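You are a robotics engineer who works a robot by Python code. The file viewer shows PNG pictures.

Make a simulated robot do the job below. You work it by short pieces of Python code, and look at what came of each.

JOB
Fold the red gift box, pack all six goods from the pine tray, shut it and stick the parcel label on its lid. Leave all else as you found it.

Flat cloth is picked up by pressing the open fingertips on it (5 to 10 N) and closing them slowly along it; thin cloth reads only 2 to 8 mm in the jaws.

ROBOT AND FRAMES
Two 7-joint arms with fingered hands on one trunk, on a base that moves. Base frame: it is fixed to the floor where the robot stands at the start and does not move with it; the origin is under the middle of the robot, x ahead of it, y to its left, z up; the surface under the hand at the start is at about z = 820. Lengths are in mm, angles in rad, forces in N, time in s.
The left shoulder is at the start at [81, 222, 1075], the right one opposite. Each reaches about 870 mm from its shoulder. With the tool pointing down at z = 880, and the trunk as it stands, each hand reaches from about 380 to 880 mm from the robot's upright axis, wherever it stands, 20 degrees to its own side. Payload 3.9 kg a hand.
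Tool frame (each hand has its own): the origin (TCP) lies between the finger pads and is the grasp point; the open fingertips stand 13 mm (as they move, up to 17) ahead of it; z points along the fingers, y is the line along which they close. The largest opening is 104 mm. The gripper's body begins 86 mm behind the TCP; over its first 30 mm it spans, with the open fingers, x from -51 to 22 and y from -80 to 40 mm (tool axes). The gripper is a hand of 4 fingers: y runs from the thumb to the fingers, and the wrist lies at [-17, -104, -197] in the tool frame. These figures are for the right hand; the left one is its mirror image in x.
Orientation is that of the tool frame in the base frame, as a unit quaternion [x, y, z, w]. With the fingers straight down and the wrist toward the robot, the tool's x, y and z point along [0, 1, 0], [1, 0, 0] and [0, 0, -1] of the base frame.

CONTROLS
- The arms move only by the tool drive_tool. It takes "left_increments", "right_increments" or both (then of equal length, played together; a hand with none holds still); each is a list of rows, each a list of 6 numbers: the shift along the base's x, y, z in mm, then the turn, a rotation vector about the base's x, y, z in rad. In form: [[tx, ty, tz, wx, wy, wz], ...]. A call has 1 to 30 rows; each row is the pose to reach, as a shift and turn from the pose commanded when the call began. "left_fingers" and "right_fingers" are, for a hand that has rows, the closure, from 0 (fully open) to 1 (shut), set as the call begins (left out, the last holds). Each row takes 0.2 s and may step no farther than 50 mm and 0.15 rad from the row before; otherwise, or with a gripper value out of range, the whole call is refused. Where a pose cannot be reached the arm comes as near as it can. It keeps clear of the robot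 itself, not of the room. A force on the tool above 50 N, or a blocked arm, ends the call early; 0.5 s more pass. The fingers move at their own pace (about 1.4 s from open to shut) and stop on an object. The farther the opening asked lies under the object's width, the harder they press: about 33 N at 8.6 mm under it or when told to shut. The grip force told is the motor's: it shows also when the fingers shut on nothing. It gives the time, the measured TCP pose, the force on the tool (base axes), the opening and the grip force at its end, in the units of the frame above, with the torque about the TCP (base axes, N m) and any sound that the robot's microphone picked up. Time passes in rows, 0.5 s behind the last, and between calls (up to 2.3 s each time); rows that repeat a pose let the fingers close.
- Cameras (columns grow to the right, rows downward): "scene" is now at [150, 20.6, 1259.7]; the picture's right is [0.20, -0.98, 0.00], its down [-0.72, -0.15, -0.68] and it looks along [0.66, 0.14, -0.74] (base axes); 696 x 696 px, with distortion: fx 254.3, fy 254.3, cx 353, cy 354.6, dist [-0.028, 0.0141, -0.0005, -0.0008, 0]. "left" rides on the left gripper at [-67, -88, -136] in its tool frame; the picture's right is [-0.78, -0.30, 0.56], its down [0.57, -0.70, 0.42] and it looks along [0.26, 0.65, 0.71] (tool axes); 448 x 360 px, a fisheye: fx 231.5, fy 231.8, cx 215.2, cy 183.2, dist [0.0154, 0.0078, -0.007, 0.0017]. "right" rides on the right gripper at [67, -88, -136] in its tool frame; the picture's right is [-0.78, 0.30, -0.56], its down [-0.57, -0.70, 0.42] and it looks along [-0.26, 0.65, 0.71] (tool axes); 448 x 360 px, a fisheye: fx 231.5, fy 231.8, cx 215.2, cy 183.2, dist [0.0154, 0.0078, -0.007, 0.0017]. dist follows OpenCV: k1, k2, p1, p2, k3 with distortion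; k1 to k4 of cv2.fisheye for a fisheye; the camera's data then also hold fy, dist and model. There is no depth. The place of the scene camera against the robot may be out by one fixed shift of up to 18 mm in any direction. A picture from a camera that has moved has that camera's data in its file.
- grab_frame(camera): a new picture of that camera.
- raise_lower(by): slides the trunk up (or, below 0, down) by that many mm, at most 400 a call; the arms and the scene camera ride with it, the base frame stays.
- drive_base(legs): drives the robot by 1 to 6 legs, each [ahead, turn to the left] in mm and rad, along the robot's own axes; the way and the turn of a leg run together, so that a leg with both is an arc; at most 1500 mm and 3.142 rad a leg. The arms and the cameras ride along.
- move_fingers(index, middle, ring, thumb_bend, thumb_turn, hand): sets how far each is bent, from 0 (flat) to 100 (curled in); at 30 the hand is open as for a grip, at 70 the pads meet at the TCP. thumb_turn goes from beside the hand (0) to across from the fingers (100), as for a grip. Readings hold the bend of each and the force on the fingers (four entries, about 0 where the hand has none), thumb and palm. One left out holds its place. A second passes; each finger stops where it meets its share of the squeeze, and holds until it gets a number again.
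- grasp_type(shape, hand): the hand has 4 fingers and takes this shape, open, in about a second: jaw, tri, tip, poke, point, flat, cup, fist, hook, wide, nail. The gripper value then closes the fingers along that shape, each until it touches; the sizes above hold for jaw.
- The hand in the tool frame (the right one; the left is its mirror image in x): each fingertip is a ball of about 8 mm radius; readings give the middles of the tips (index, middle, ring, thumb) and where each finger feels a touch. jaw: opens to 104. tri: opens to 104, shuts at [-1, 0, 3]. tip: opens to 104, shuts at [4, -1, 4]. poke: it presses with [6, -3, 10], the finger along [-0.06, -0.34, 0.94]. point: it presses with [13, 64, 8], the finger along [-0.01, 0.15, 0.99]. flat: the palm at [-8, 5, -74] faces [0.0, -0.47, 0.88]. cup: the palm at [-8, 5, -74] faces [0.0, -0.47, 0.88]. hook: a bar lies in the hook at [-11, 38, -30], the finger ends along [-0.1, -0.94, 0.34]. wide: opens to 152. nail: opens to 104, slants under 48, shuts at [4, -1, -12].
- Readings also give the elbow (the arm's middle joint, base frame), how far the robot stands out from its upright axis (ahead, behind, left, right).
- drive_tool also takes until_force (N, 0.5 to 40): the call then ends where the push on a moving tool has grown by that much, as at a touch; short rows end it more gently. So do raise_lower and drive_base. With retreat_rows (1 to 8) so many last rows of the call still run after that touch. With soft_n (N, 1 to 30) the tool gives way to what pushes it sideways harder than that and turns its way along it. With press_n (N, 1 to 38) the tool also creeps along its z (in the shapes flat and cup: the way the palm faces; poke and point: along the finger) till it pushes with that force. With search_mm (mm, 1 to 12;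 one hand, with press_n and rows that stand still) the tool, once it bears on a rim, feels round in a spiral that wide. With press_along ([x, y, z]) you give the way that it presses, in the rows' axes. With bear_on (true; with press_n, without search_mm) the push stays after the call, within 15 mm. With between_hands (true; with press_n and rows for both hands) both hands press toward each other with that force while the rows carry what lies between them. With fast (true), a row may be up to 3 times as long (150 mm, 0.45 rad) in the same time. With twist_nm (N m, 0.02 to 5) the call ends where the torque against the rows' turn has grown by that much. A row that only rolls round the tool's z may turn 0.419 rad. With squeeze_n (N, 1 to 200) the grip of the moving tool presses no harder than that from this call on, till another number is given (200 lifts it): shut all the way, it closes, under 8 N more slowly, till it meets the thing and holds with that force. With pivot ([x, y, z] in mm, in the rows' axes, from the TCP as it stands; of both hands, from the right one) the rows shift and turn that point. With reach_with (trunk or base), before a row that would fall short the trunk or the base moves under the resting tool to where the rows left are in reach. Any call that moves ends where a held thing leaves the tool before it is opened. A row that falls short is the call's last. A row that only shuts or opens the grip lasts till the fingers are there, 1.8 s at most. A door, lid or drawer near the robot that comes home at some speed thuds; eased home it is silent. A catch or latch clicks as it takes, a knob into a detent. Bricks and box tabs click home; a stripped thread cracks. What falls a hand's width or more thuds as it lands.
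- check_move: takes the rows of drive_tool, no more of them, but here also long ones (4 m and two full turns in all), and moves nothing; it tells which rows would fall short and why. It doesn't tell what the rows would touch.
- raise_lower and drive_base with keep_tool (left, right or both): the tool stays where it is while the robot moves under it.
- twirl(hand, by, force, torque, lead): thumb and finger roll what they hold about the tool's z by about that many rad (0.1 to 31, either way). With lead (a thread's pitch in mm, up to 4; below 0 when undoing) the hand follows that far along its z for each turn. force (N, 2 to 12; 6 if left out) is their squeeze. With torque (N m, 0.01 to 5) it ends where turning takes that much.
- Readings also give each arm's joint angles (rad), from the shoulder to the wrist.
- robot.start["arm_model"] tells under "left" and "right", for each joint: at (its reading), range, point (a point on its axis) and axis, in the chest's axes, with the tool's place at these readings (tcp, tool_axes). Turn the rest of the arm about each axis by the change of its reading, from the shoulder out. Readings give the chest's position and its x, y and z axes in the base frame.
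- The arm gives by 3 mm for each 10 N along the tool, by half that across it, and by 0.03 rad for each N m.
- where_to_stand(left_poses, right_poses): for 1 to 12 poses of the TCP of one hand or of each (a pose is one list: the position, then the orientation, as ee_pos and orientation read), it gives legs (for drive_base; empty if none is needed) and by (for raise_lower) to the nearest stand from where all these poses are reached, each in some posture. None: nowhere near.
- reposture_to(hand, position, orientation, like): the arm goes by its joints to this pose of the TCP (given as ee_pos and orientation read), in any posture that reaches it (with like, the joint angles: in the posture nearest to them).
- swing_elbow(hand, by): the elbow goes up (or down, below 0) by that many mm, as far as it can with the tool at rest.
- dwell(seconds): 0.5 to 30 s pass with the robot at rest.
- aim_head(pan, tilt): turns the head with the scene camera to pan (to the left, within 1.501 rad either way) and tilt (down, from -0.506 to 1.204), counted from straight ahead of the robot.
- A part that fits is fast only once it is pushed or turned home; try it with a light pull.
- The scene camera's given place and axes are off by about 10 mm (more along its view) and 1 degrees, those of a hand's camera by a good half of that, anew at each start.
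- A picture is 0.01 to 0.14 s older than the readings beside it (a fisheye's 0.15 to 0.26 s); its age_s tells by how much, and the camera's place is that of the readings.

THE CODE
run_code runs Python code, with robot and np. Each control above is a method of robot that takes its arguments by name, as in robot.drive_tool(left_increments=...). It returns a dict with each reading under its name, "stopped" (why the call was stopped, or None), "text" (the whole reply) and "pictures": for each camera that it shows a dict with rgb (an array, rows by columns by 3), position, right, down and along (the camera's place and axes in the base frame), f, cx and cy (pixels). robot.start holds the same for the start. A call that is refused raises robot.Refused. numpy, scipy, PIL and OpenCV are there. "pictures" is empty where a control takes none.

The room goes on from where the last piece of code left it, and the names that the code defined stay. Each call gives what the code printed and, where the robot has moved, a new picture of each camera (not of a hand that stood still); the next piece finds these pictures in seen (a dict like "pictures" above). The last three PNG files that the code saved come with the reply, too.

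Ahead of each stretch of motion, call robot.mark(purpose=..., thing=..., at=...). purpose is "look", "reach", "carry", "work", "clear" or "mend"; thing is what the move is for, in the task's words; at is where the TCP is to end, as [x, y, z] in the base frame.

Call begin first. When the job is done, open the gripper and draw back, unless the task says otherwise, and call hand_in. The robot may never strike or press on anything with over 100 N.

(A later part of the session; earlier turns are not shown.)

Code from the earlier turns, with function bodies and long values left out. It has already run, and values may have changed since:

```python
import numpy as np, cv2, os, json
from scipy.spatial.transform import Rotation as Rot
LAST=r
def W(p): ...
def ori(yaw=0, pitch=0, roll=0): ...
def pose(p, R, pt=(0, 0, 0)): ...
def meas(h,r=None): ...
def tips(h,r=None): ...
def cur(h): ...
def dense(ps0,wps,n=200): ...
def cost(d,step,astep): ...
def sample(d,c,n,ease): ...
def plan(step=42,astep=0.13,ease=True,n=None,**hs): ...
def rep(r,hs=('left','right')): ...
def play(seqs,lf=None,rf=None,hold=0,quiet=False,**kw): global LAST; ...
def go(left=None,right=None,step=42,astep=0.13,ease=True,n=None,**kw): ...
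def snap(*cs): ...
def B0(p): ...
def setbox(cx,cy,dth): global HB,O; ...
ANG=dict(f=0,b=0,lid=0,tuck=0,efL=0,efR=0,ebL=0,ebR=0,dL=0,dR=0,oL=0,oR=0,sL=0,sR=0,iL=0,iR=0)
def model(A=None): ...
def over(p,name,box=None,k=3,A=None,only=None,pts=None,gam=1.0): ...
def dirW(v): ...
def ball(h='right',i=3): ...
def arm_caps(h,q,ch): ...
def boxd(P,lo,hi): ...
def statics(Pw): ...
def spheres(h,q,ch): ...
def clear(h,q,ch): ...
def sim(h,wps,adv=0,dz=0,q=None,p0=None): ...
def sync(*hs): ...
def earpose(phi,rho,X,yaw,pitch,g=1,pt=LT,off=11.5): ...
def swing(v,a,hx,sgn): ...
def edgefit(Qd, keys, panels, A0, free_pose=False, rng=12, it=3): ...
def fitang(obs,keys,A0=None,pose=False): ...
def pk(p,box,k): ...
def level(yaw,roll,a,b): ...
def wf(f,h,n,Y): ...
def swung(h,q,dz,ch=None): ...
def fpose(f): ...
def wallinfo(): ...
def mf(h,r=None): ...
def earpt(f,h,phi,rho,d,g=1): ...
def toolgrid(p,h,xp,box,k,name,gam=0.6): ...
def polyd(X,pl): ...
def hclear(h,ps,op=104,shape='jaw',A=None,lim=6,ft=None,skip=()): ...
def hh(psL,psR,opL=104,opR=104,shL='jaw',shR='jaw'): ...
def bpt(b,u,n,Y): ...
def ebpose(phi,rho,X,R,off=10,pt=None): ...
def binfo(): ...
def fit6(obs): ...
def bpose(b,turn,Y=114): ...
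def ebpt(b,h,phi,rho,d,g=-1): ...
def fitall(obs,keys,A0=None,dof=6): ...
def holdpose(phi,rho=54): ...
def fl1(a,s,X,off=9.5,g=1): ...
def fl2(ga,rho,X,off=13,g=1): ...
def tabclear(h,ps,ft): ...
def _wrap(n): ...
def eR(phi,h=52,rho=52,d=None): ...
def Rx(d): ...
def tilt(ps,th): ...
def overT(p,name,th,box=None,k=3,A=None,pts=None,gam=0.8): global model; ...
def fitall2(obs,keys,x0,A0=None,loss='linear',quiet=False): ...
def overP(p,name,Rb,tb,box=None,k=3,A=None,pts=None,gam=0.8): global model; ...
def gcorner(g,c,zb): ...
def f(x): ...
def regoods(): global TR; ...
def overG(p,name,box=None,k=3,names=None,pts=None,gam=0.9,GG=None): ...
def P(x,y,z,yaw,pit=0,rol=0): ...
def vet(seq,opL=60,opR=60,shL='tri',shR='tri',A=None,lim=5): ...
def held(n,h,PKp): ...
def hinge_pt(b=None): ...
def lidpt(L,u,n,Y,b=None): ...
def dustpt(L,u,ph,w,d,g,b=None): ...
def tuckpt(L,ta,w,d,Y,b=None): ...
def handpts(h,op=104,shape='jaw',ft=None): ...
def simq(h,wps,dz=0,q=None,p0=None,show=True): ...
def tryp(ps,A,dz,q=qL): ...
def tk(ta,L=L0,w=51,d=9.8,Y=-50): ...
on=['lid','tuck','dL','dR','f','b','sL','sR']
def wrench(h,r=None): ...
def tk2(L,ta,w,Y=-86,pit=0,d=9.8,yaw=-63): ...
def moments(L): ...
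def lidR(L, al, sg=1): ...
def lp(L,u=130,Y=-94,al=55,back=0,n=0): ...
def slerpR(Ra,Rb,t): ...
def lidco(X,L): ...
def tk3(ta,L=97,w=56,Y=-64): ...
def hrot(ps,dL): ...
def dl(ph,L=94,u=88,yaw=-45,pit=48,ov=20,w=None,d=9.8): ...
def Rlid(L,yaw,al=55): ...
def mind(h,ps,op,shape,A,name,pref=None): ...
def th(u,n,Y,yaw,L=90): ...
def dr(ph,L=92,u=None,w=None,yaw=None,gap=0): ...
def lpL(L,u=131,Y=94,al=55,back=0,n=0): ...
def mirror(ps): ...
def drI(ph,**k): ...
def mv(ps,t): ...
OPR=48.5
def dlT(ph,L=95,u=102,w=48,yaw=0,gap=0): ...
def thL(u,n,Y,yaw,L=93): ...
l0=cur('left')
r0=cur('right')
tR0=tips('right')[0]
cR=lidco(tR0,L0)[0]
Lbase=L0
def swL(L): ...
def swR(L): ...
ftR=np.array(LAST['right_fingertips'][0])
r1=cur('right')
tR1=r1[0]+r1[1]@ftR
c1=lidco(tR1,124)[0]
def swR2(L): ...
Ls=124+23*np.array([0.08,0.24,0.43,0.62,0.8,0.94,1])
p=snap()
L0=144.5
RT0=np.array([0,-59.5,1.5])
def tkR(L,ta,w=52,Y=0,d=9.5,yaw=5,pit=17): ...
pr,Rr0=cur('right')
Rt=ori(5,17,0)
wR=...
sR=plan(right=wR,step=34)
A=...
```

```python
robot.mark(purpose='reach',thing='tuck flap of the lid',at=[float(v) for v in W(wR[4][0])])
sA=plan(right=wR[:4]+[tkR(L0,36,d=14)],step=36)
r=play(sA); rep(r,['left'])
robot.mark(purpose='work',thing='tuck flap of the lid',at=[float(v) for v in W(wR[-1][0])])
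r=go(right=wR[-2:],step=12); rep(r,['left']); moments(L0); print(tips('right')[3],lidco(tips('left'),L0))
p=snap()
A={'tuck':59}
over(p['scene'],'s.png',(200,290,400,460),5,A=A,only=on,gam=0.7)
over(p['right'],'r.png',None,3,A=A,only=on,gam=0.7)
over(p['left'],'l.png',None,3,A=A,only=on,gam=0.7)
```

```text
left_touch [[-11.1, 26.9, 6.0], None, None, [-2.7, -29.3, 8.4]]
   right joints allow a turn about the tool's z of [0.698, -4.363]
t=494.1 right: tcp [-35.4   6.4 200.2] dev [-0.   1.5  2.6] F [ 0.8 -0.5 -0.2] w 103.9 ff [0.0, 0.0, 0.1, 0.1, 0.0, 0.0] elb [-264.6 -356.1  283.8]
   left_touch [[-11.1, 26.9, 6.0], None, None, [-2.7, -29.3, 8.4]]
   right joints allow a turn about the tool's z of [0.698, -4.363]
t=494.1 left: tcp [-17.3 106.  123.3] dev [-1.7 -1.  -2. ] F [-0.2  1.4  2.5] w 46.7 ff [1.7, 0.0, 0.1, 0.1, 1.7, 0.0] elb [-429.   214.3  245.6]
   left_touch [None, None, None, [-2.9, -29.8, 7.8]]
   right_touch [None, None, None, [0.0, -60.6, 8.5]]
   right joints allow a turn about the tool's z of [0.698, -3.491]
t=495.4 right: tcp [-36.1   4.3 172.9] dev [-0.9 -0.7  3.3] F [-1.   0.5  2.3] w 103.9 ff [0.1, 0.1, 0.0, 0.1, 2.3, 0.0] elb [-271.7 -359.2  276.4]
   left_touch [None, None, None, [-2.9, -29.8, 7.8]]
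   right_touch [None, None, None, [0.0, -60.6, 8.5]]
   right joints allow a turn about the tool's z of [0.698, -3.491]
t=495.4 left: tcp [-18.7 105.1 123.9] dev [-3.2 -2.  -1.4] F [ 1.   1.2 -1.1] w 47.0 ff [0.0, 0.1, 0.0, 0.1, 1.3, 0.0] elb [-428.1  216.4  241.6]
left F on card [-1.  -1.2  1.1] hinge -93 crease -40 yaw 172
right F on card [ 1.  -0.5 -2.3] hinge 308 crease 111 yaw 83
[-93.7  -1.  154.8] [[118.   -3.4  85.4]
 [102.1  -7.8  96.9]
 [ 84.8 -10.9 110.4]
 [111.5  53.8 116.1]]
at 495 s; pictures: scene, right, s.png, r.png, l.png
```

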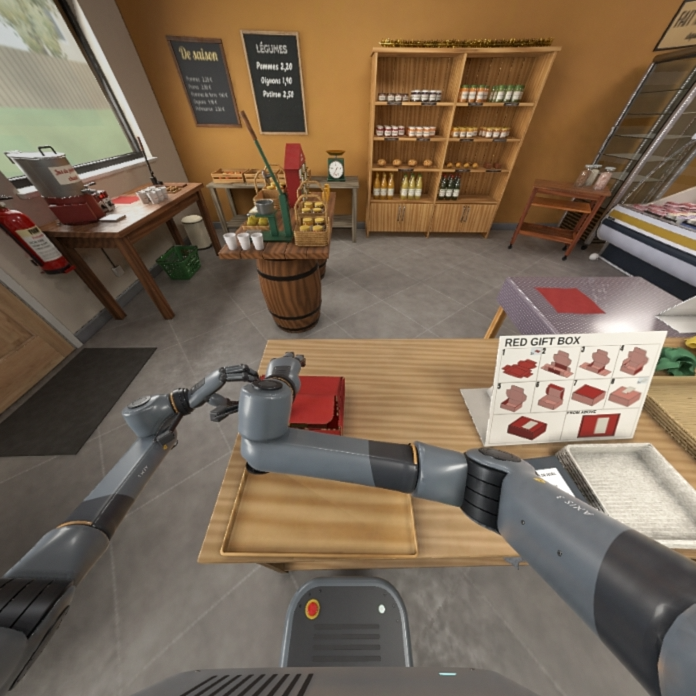

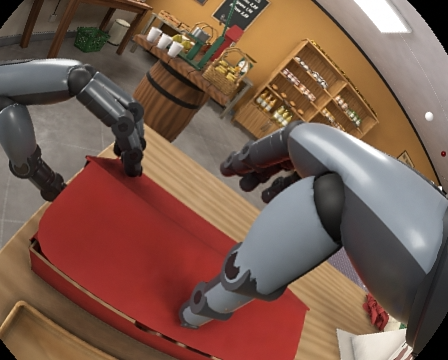

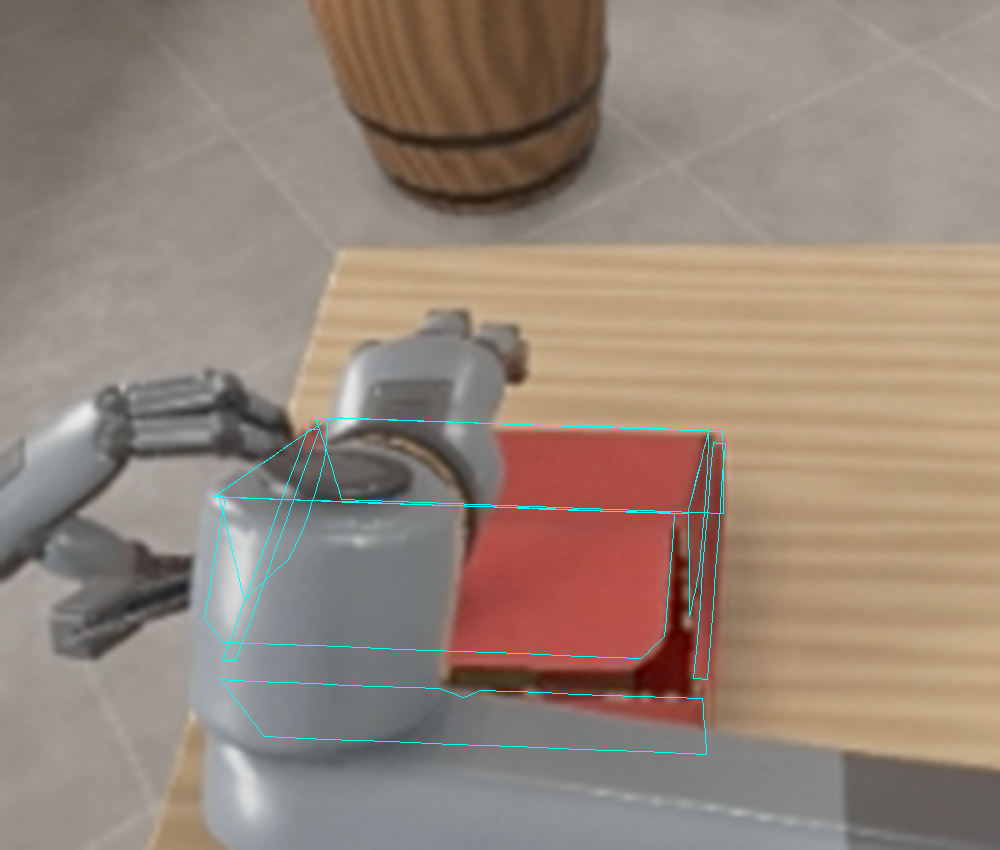

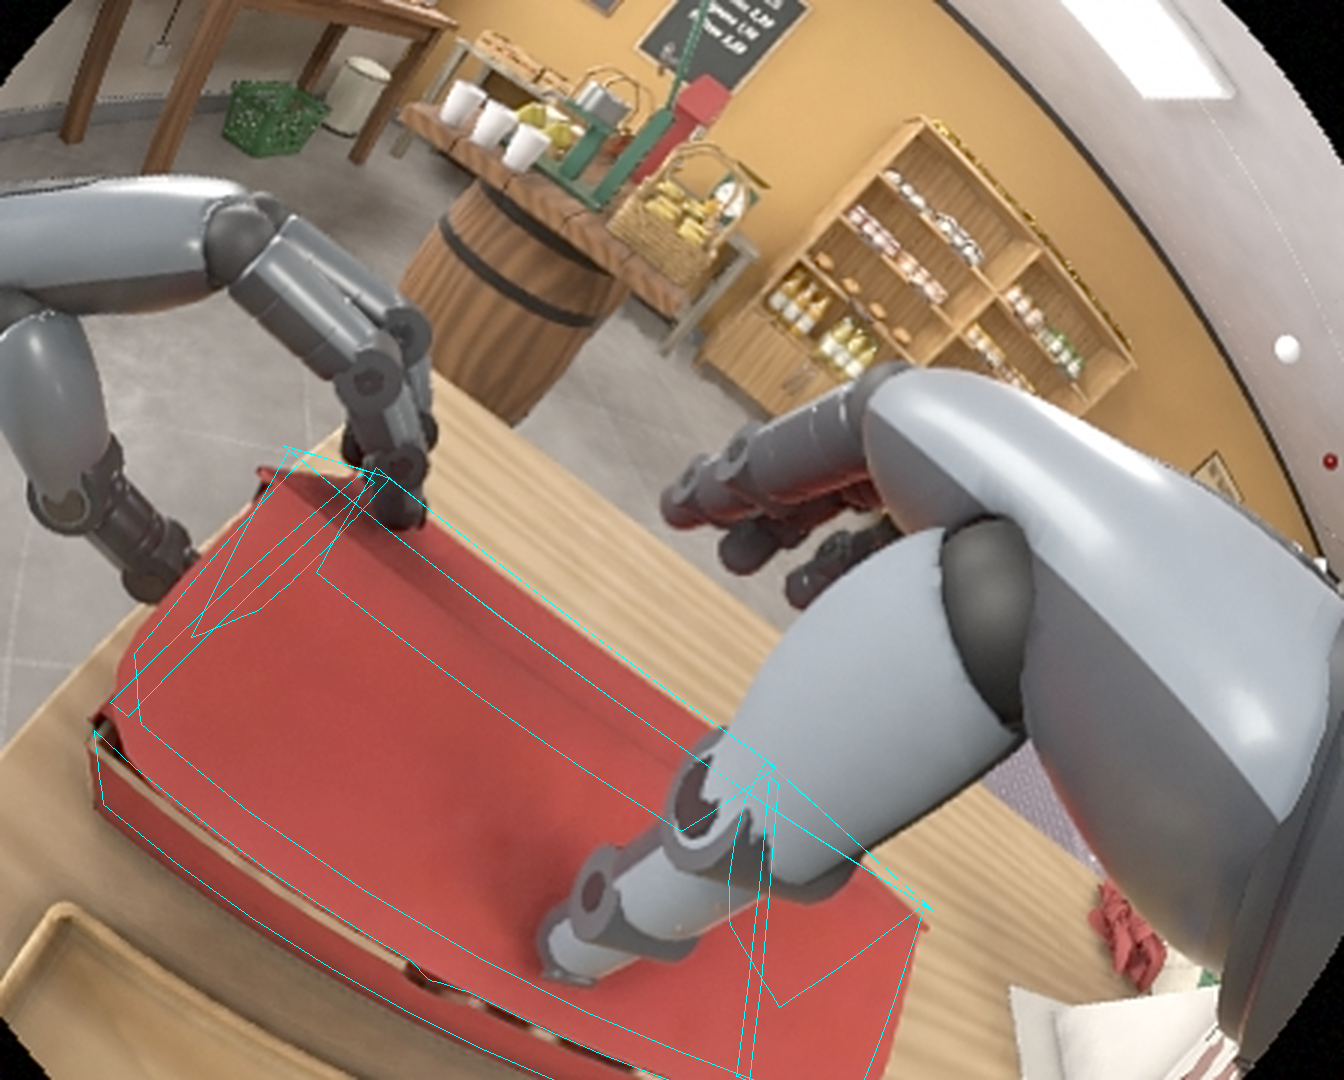

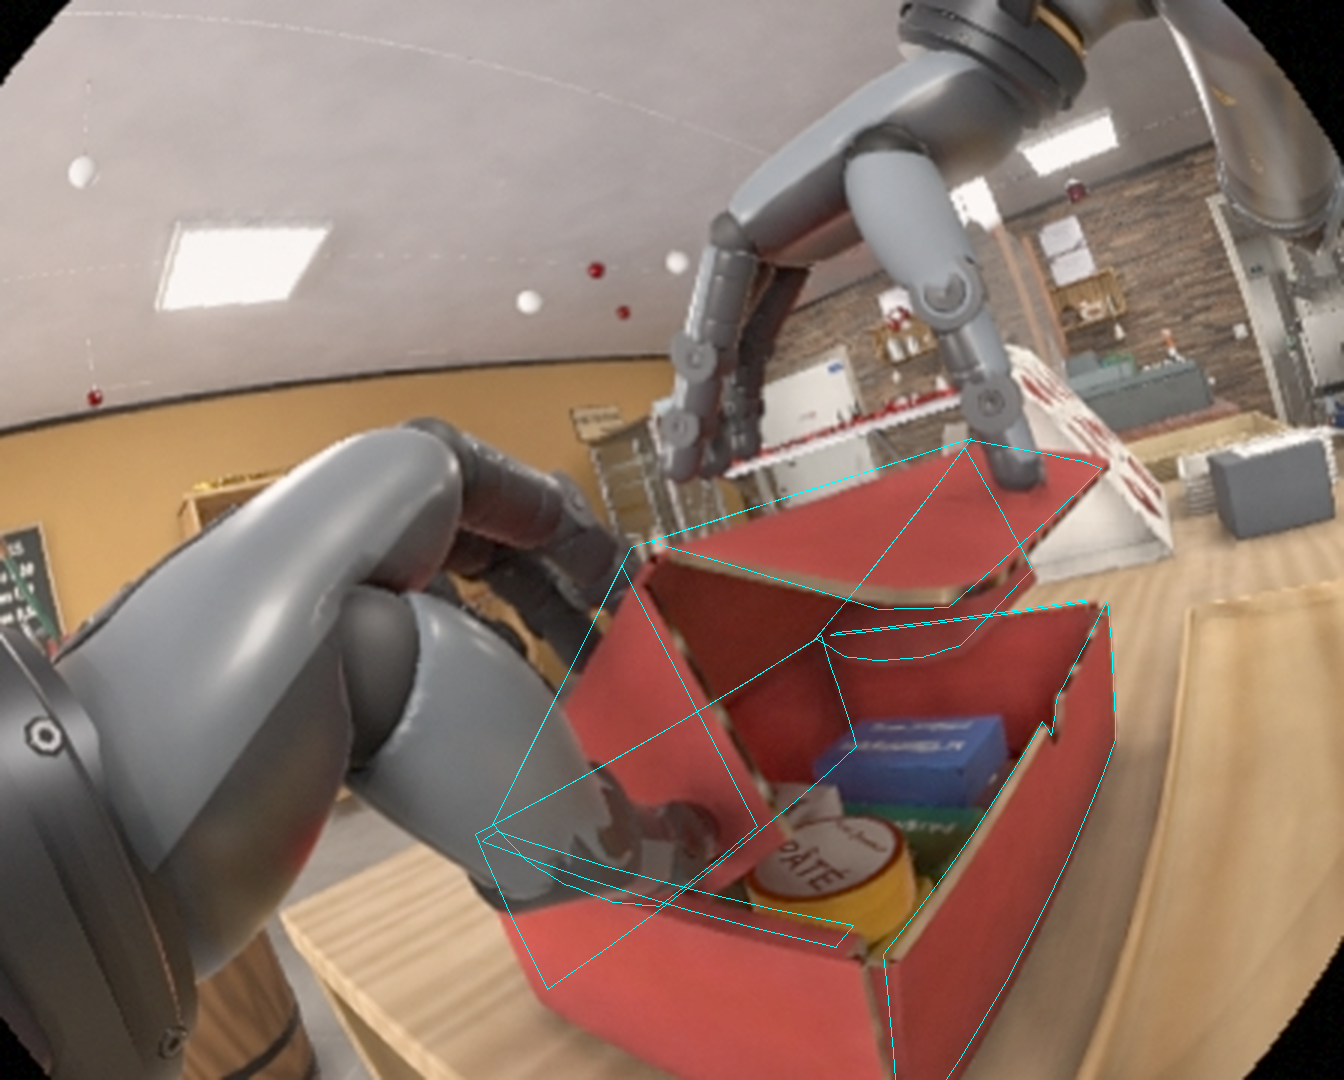

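```python
L0=147.5; ANG.update(lid=L0-ANG['b'],tuck=51)
pl,Rl=cur('left'); Rb=ori(-52,0,-12); LT=np.array([-12,59.5,3.5])
w0=(pl+[6,34,20],slerpR(Rl,Rb,0.1))
wL=[pose((58,100,142),slerpR(Rl,Rb,0.6),LT),pose((103,62,104),slerpR(Rl,Rb,0.95),LT),pose((103,56,72),Rb,LT),pose((96.5,56,60),Rb,LT)]
d=dense(cur('left'),[w0]+wL); c=cost(d,20,0.12); S_=sample(d,c,16,False)
for i,ps in enumerate(S_):
    op=47 if i<2 else min(104,47+14*(i-1))
    print(i,ps[0].round(),hclear('left',ps,op,'jaw',lim=7,skip=('base',)),hh(ps,meas('right'),op,104,'jaw','jaw'))
q=simq('left',[w0]+wL)
for st in ((152,88,50),(161,97,42)): print(hh(wL[-1],tkR(*st),104,104,'jaw','jaw'))
```

```text
0 [-13. 119. 132.] {} (70, 'idx2', 'idxT')
1 [-12. 130. 139.] {} (77, 'idxT', 'idxT')
2 [ -9. 141. 145.] {} (81, 'idxT', 'idxT')
3 [ -2. 143. 141.] {} (76, 'idxT', 'idxT')
4 [  5. 144. 136.] {} (72, 'idxT', 'idxT')
5 [ 13. 146. 132.] {} (70, 'idxT', 'idxT')
6 [ 20. 148. 128.] {} (73, 'idxT', 'idxT')
7 [ 27. 149. 124.] {} (78, 'idx2', 'idxT')
8 [ 36. 145. 119.] {} (79, 'idx2', 'idxT')
9 [ 46. 138. 115.] {} (80, 'idx2', 'idxT')
10 [ 57. 130. 110.] {} (82, 'idx1', 'idxT')
11 [ 67. 122. 106.] {} (85, 'idx1', 'idxT')
12 [ 76. 116.  99.] {} (88, 'idx1', 'idxT')
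13 [ 76. 113.  87.] {} (88, 'palm', 'idxT')
14 [ 76. 111.  73.] {} (90, 'palm', 'idxT')
15 [ 70. 111.  61.] {'idx2-b': 5, 'idx3-b': 4, 'idxT-b': 2, 'idx2-lid': 5, 'idx3-lid': 5} (91, 'palm', 'idxT')
left [-10. 141. 145.] err 0.0/0.0 q [0.19, 0.64, -0.1, 1.02, -0.88, 1.25, 1.61] elb [-420.  242.  265.] {}
left [ 29. 150. 122.] err 0.0/0.0 q [0.44, 0.78, -0.33, 0.9, -1.16, 1.19, 1.81] elb [-359.  261.  313.] {}
left [ 76. 116. 102.] err 0.0/0.0 q [0.75, 0.7, -0.57, 0.67, -1.41, 1.19, 1.95] elb [-284.  224.  348.] {}
left [ 76. 111.  73.] err 0.0/0.0 q [0.78, 0.64, -0.6, 0.57, -1.43, 1.16, 1.91] elb [-274.  207.  345.] {}
left [ 70. 111.  61.] err 0.0/0.0 q [0.76, 0.63, -0.6, 0.58, -1.43, 1.14, 1.9] elb [-279.  208.  339.] {}
(72, 'idx1', 'idxT')
(62, 'idx1', 'idxT')
at 495 s; pictures: none, as the robot has not moved
```

```python
robot.mark(purpose='reach',thing='back wall of the red gift box',at=[float(v) for v in W(wL[-1][0])])
s=plan(left=[w0]+wL,step=30)
s1={'left':s['left'][:3]}; s2={'left':s['left'][3:]}; print(s1['left'][-1][0])
r=play(s1); print(tips('left')[3]); rep(r,['right'])
r=play(s2,lf=0.0); rep(r,['right']); moments(L0); print(tips('left'),tips('right')[3])
p=snap()
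over(p['scene'],'s.png',(200,290,400,460),5,only=on,gam=0.7)
over(p['right'],'r.png',None,3,only=on,gam=0.7)
over(p['left'],'l.png',None,3,only=on,gam=0.7)
```

```text
[  3.9 144.1 137.2]
   right_touch [None, None, None, [0.6, -60.1, 7.9]]
   left joints allow a turn about the tool's z of [0.873, -0.873]
t=496.5 left: tcp [  3.8 142.6 136. ] dev [-0.2 -1.5 -1.2] F [-0.4  0.1 -0.2] w 48.4 ff [0.1, 0.0, 0.0, 0.0, 0.1, 0.0] elb [-402.5  252.7  281.2]
[-15.9 158.7 114.5]
   right_touch [None, None, None, [0.6, -60.1, 7.9]]
   left joints allow a turn about the tool's z of [0.873, -0.873]
t=496.5 right: tcp [-34.7   4.  171.8] dev [ 0.5 -0.9  2.2] F [-0.6  0.3  2. ] w 96.7 ff [0.0, 0.0, 0.1, 0.0, 1.5, 0.0] elb [-272.9 -357.3  277.5]
   right_touch [None, None, None, [1.4, -60.1, 8.9]]
   left joints allow a turn about the tool's z of [0.175, -0.698]
t=498.7 left: tcp [ 67.9 108.3  59.8] dev [-1.8 -2.2 -1.1] F [-0.4 -1.1  0.6] w 96.8 ff [0.1, 0.1, 0.0, 0.1, 0.0, 0.0] elb [-280.   205.2  338.5]
   right_touch [None, None, None, [1.4, -60.1, 8.9]]
   left joints allow a turn about the tool's z of [0.175, -0.698]
t=498.7 right: tcp [-35.1   3.8 172.2] dev [ 0.1 -1.1  2.6] F [-0.7 -0.6  1.7] w 92.1 ff [0.1, 0.0, 0.0, 0.0, 2.1, 0.0] elb [-272.9 -357.3  277.5]
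left F on card [ 0.4  1.1 -0.6] hinge 20 crease -29 yaw 15
right F on card [ 0.7  0.6 -1.7] hinge 276 crease 117 yaw -13
[[ 93.6  53.6  59.6]
 [112.3  66.9  52.8]
 [132.7  80.8  52.2]
 [ 31.4 155.7  58.9]] [-90.    0.1 154.3]
at 500 s; pictures: scene, right, left, s.png, r.png, l.png
```

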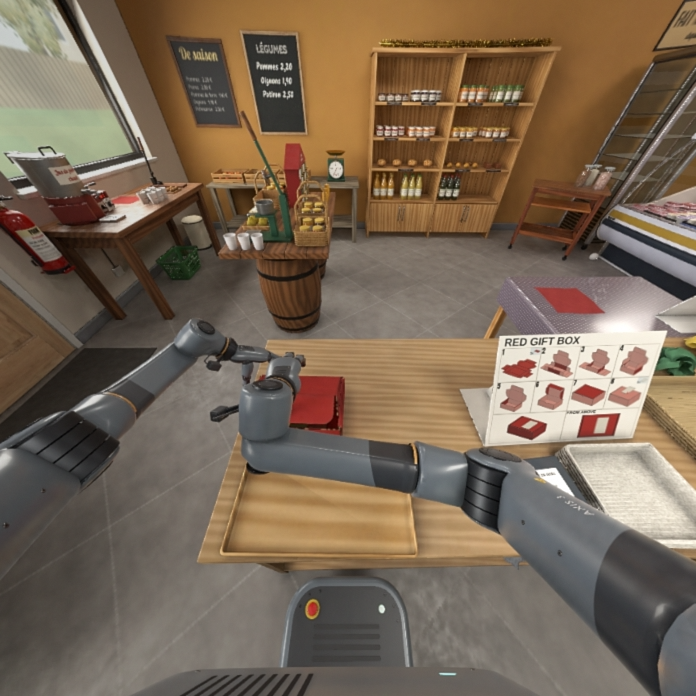

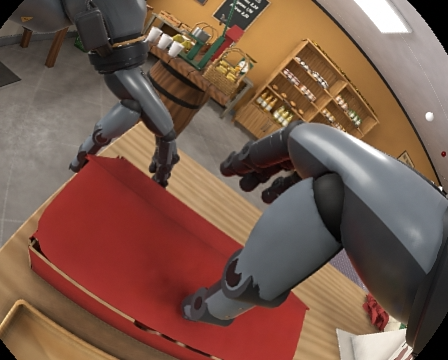

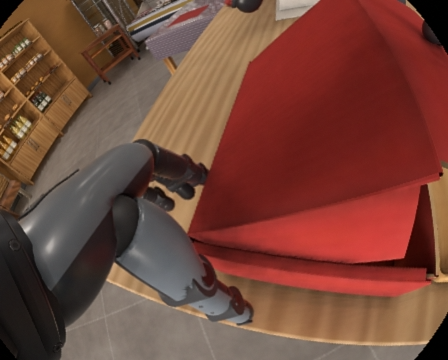

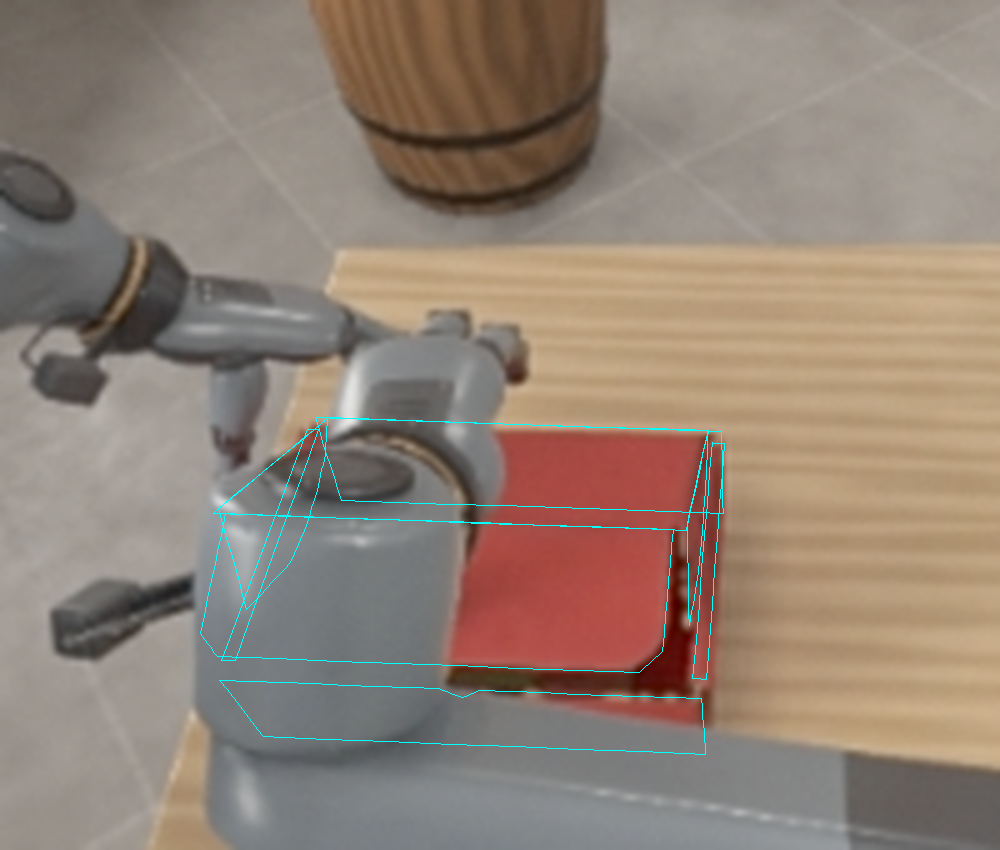

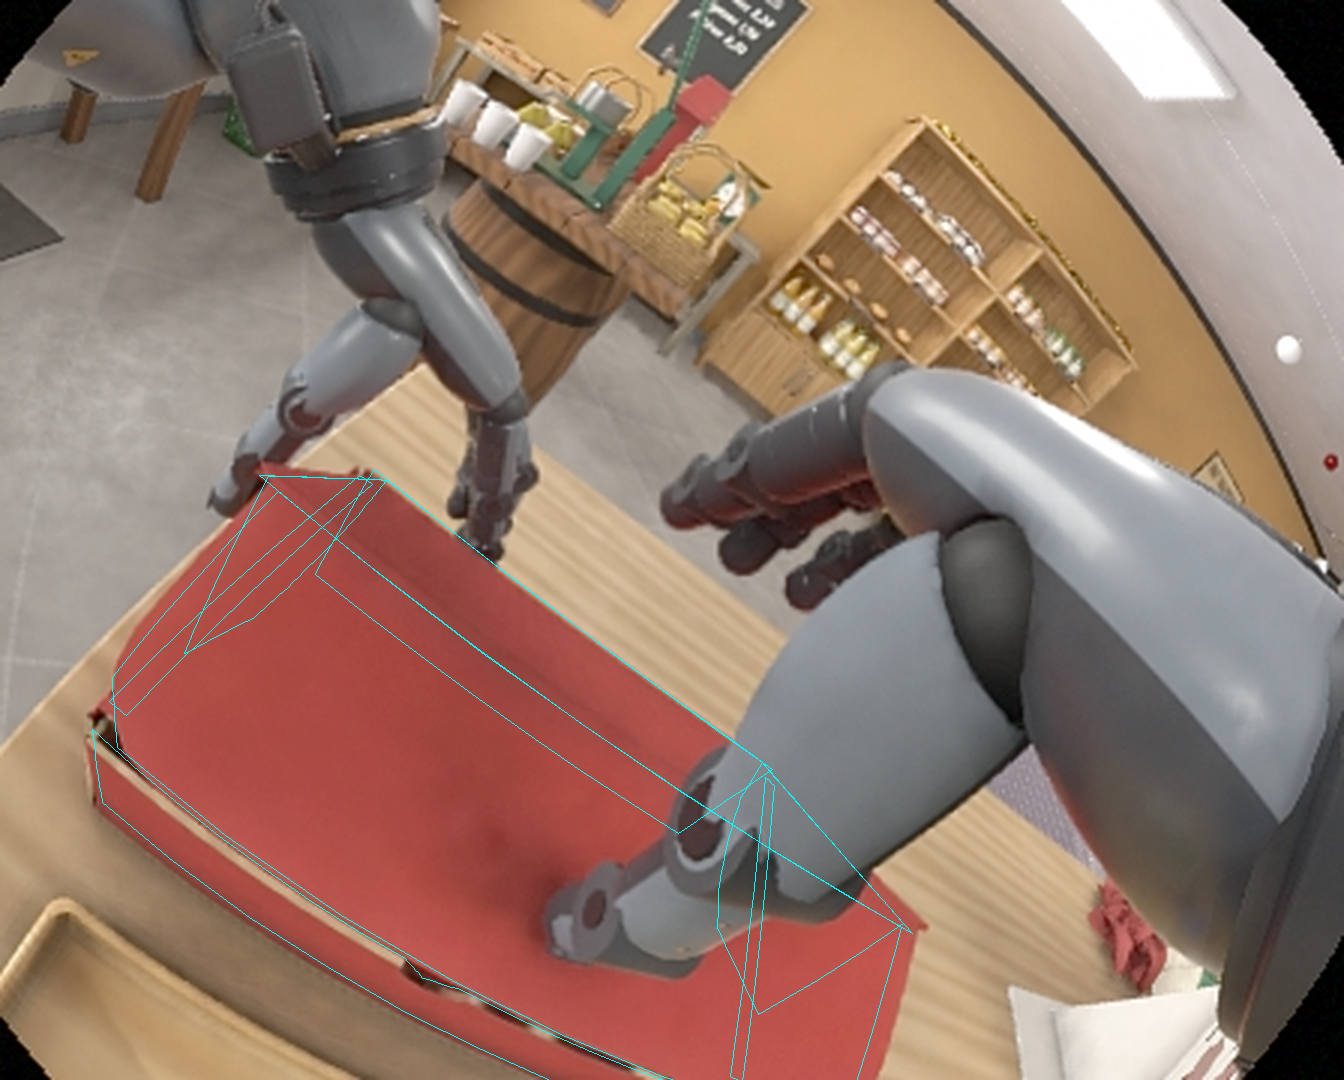

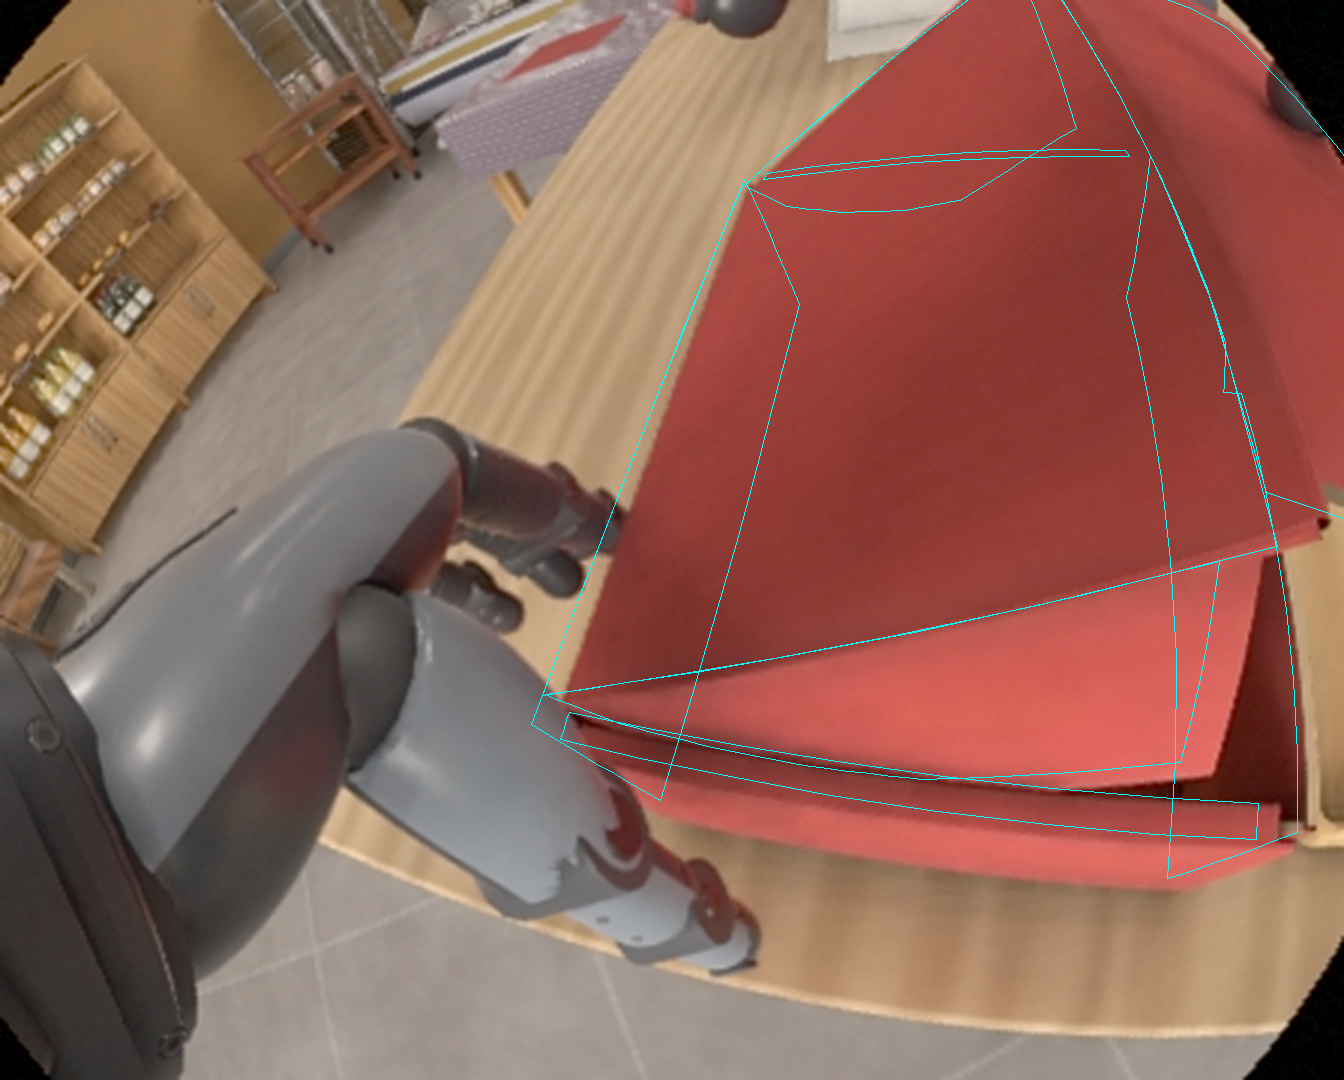

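```python
ANG['b']=88.5; L0=147; ANG.update(lid=L0-ANG['b'],tuck=53)
r0=cur('right'); t0=tips('right')[3]; print(t0,tuckpt(147,54,41.5,9.5,0))
def thp(L,ta,w,dx): return (r0[0]+tuckpt(L,ta,w,9.5,0)-tuckpt(147,54,41.5,9.5,0)+[dx,0,0],r0[1])
wR=[thp(147.5,66,41,2),thp(148,78,40,6),thp(148.5,90,39,10)]
robot.mark(purpose='work',thing='tuck flap of the lid',at=[float(v) for v in W(thp(163,96,36,10)[0])])
r=go(right=wR,step=9); rep(r,['left']); moments(149); print(tips('left')[0],tips('right')[3])
p=snap()
A={'b':86,'lid':149-86,'tuck':88}
over(p['scene'],'s.png',(200,290,400,460),5,A=A,only=on,gam=0.7)
over(p['right'],'r.png',None,3,A=A,only=on,gam=0.7)
over(p['left'],'l.png',None,3,A=A,only=on,gam=0.7)
```

```text
[-90.    0.1 154.3] [-89.4   0.  153.8]
   left_touch [[-18.1, 50.0, -10.0], None, None, None]
   right_touch [None, None, None, [0.4, -55.3, 6.3]]
   right joints allow a turn about the tool's z of [0.698, -2.967]
t=501.3 right: tcp [-16.1   4.6 145.7] dev [-2.4 -0.3  1.8] F [-5.1 -0.1  2.5] w 93.6 ff [0.1, 0.0, 0.0, 0.0, 4.7, 0.1] elb [-272.4 -356.2  275.8]
   left_touch [[-18.1, 50.0, -10.0], None, None, None]
   right_touch [None, None, None, [0.4, -55.3, 6.3]]
   right joints allow a turn about the tool's z of [0.698, -2.967]
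t=501.3 left: tcp [ 68.  109.1  59.9] dev [-1.6 -1.4 -1. ] F [ 2.9  1.1 -0.3] w 96.8 ff [2.5, 0.1, 0.0, 0.0, 0.1, 0.0] elb [-280.   205.2  338.5]
left F on card [-2.9 -1.1  0.3] hinge -7 crease -199 yaw 106
right F on card [ 5.1  0.1 -2.5] hinge 110 crease 182 yaw -5
[94.8 53.8 60.5] [-72.2   0.7 127.5]
at 502 s; pictures: scene, right, s.png, r.png, l.png
```

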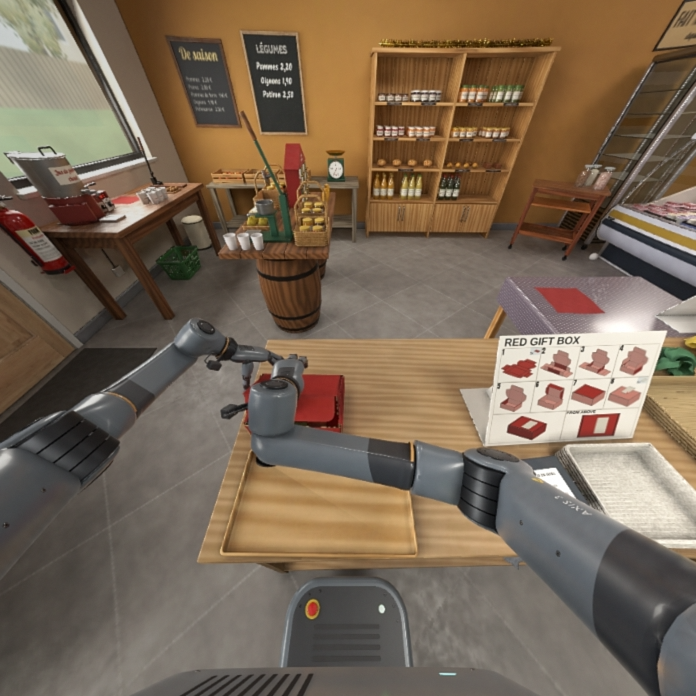

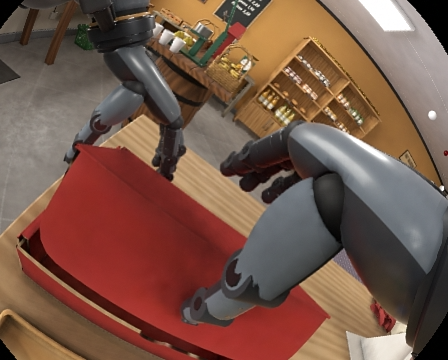

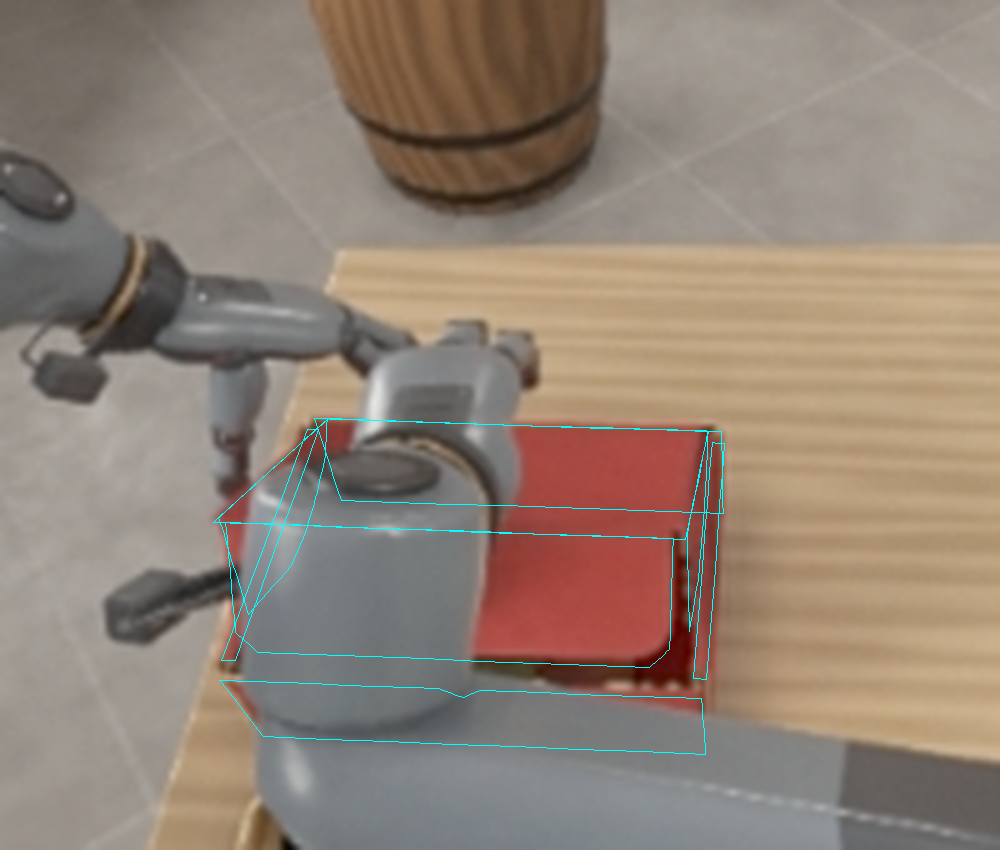

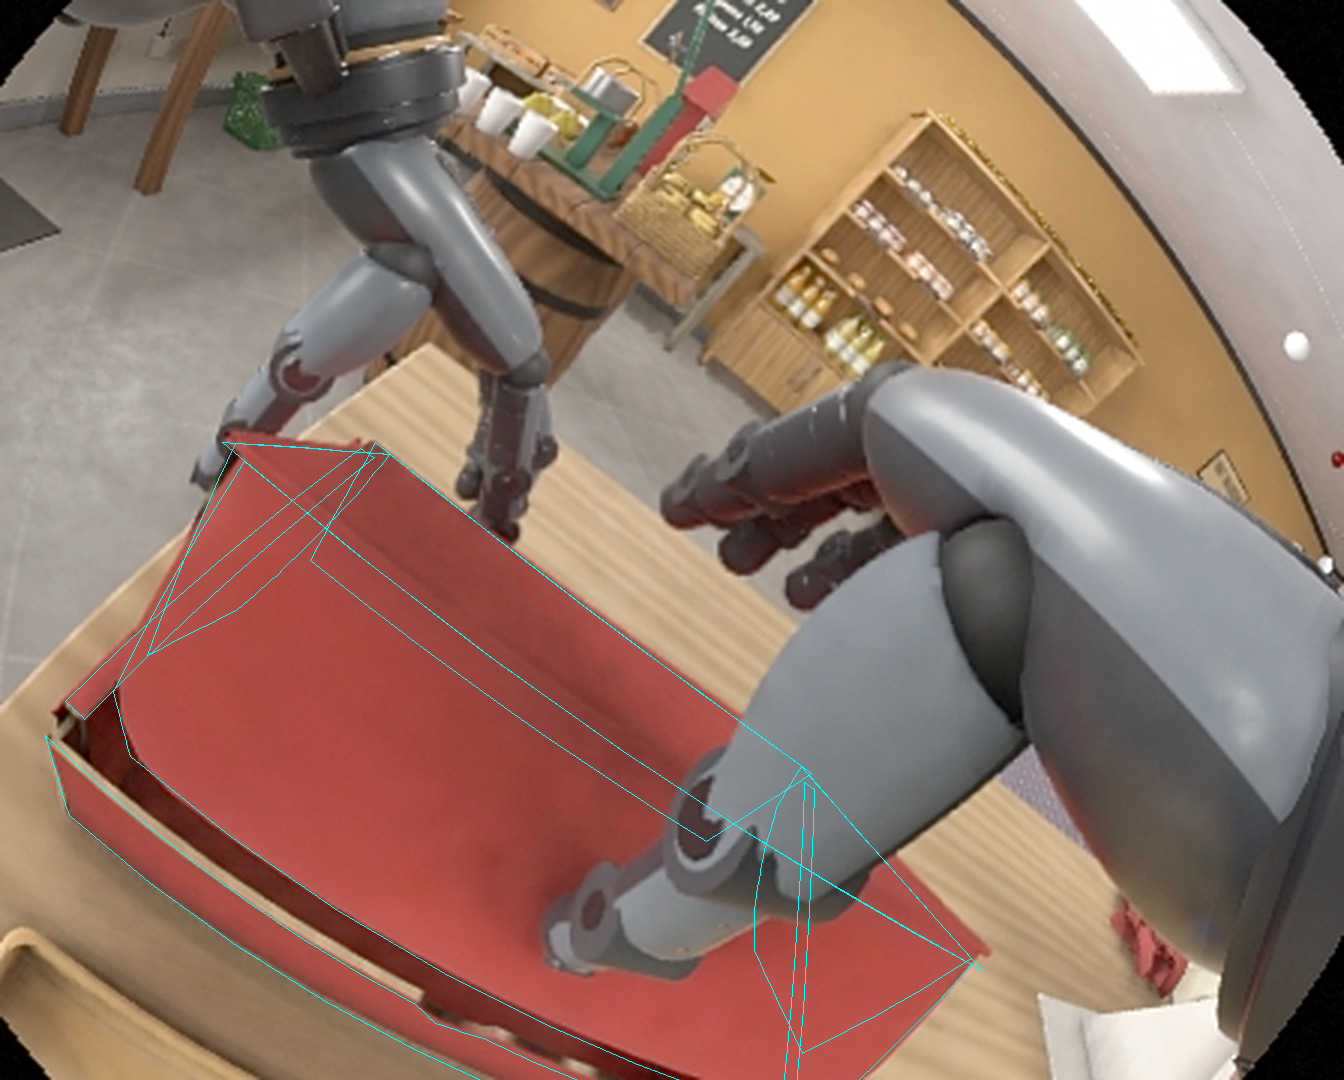

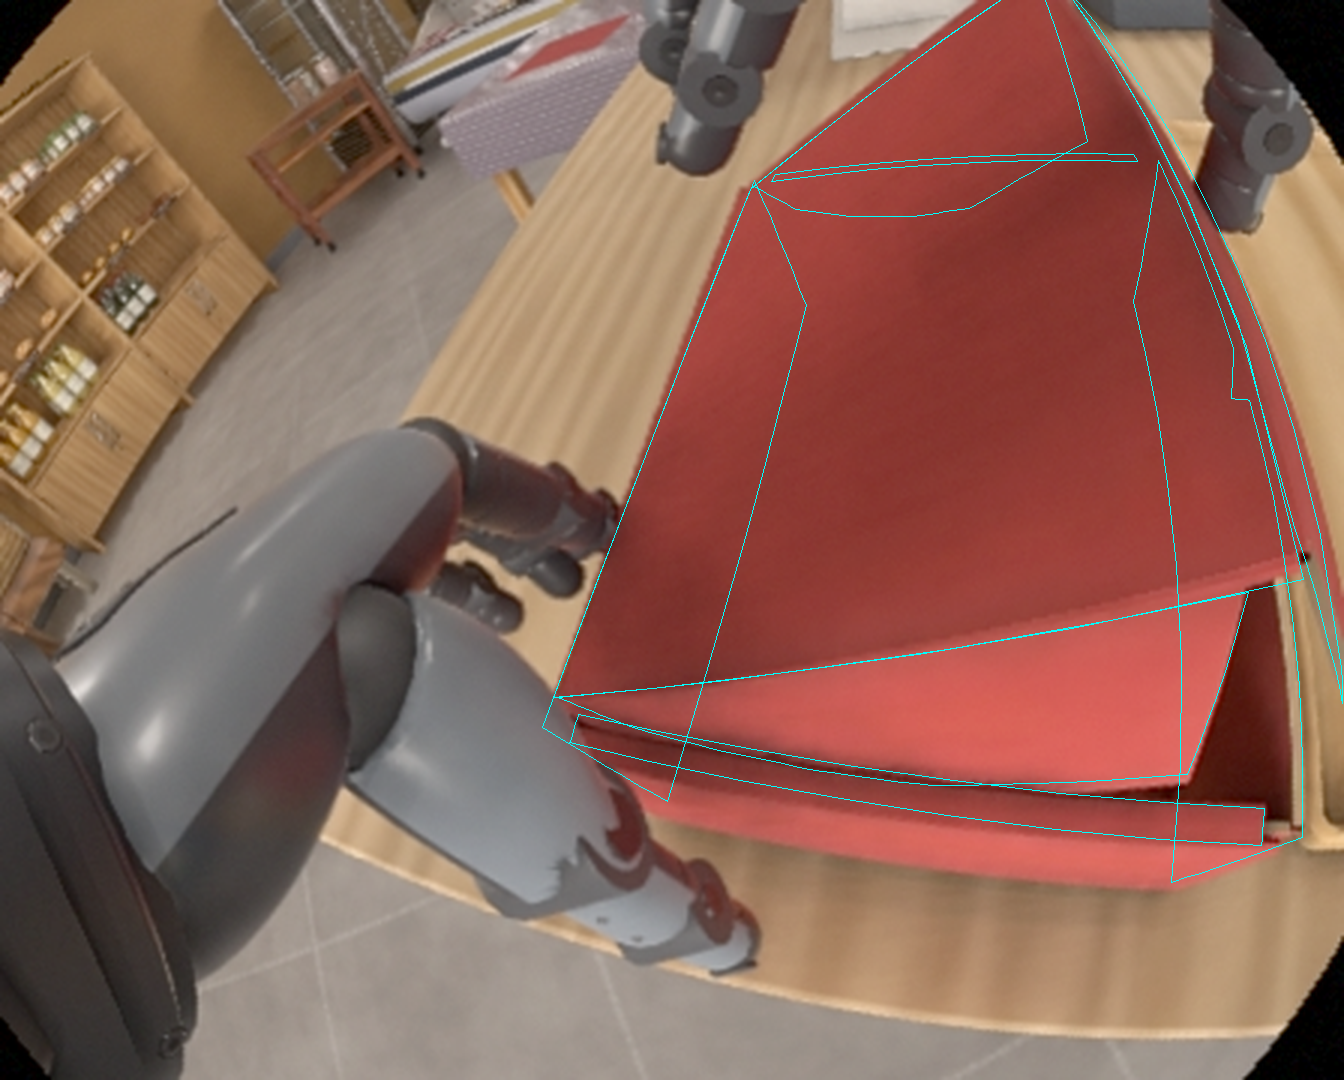

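```python
S=pk(p['scene'],(200,290),5); Rr=pk(p['right'],(0,0),3); Ll=pk(p['left'],(0,0),3)
obs=[S(706,690)+('f',1),S(222,671)+('f',5),S(712,428)+('lid',0),S(683,532)+('lid',1),
     Rr(55,732)+('f',5),Rr(70,808)+('f',6),Rr(432,1006)+('f',3),Rr(224,434)+('lid',2),Rr(988,952)+('lid',1),Rr(118,688)+('tuck',4),Rr(137,757)+('tuck',3),
     Ll(750,186)+('lid',0),Ll(1303,565)+('lid',2),Ll(1290,826)+('f',5),Ll(1186,782)+('dL',5),Ll(553,697)+('lid',3)]
x=fitall(obs,['b','f','lid','tuck','dL'],A0={'b':87,'lid':61,'tuck':88},dof=3)
setbox(x[0],x[1],x[2]); regoods(); ANG.update(b=x[3],f=x[4],lid=x[5],tuck=x[6]); L0=x[3]+x[5]
M=model(); print(L0,hinge_pt(),M['f'][1],M['tuck'][2],M['tuck'][0],tips('right')[3])
t=tips('right')[3]-lidpt(L0,154,0,0); a=np.radians(L0+ANG['tuck']); print('w',t[0]*np.cos(a)+t[2]*np.sin(a),'d',t[0]*np.sin(a)-t[2]*np.cos(a))
for L,ta in((152,96),(155,97),(157,98),(160,98),(165,96),(168,93)): print(L,ta,tuckpt(L,ta,67,0,0).round(1),tuckpt(L,ta,37,9.5,0).round(1))
```

```text
pose [ 3.9 -0.1  0.4] {'b': 88.4, 'f': 85.3, 'lid': 59.8, 'tuck': 88.0, 'dL': 87.7} 
res [[-0.5, 0.0], [0.3, 0.7], [-0.9, 0.3], [0.8, 0.1], [0.1, -0.7], [2.2, 0.9], [2.9, 1.6], [1.2, 0.2], [-0.1, 2.6], [-0.1, -0.2], [-0.6, -1.0], [-0.9, 1.3], [-0.2, 0.0], [-0.1, 1.6], [0.6, 0.0], [-0.1, 0.5]]
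box now [-72.6 169.6   0. ] 0.966353757763537
148.27657853346327 [82.  0. 76.] [ -86.  -121.    74.8] [-86.2 -96.  101.2] [ -49.  -107.   156.9] [-76.    1.3 127.5]
w 39.51410969594651 d 6.160910788165154
152 96 [-79.    0.   86.1] [-76.6   0.  117.5]
155 97 [-78.2   0.   77.3] [-78.    0.  108.8]
157 98 [-77.1   0.   71.4] [-78.5   0.  102.9]
160 98 [-76.6   0.   63.1] [-79.7   0.   94.4]
165 96 [-77.2   0.   49.7] [-81.9   0.   80.8]
168 93 [-79.1   0.   41.8] [-83.8   0.   72.9]
at 502 s; pictures: none, as the robot has not moved
```

```python
r0=cur('right'); n0=tuckpt(L0,88,39.5,9.5,0)
def thp(L,ta,w,dx=0): return (r0[0]+tuckpt(L,ta,w,9.5,0)-n0+[dx,0,0],r0[1])
wR=[thp(150,94,38.5,0.5),thp(153.5,98,38,1),thp(158,98.5,38,1),thp(162.5,97,38,1)]
r=go(right=wR,step=9); rep(r,['left']); moments(162); print(tips('left')[0],tips('right'))
p=snap()
A={'lid':162-ANG['b'],'tuck':96}
over(p['scene'],'s.png',(200,290,400,460),5,A=A,only=on,gam=0.7)
over(p['right'],'r.png',None,3,A=A,only=on,gam=0.7)
over(p['left'],'l.png',None,3,A=A,only=on,gam=0.7)
```

```text
left_touch [[-18.1, 50.4, -10.9], None, None, None]
   right_touch [None, None, None, [-0.1, -51.2, 4.1]]
   right joints allow a turn about the tool's z of [0.524, -1.571]
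t=505.7 right: tcp [-21.4   4.8 102.5] dev [-2.5 -0.3  1.4] F [-4.9  1.2  1.2] w 94.0 ff [0.0, 0.0, 0.0, 0.0, 4.5, 0.1] elb [-290.1 -352.1  268.6]
   left_touch [[-18.1, 50.4, -10.9], None, None, None]
   right_touch [None, None, None, [-0.1, -51.2, 4.1]]
   right joints allow a turn about the tool's z of [0.524, -1.571]
t=505.7 left: tcp [ 64.6 109.   59.7] dev [-1.9 -1.2 -1.2] F [2.6 1.1 0. ] w 96.8 ff [2.8, 0.0, 0.0, 0.0, 0.0, 0.1] elb [-282.4  210.4  342.2]
left F on card [-2.6 -1.1  0. ] hinge -10 crease -133 yaw 78
right F on card [ 4.9 -1.2 -1.2] hinge 203 crease 260 yaw 23
[91.  53.5 60.3] [[ 35.1  22.1 116.5]
 [ 37.6  -1.5 115.8]
 [ 39.1 -25.3 119.8]
 [-76.    0.2  84.7]]
at 507 s; pictures: scene, right, s.png, r.png, l.png
```

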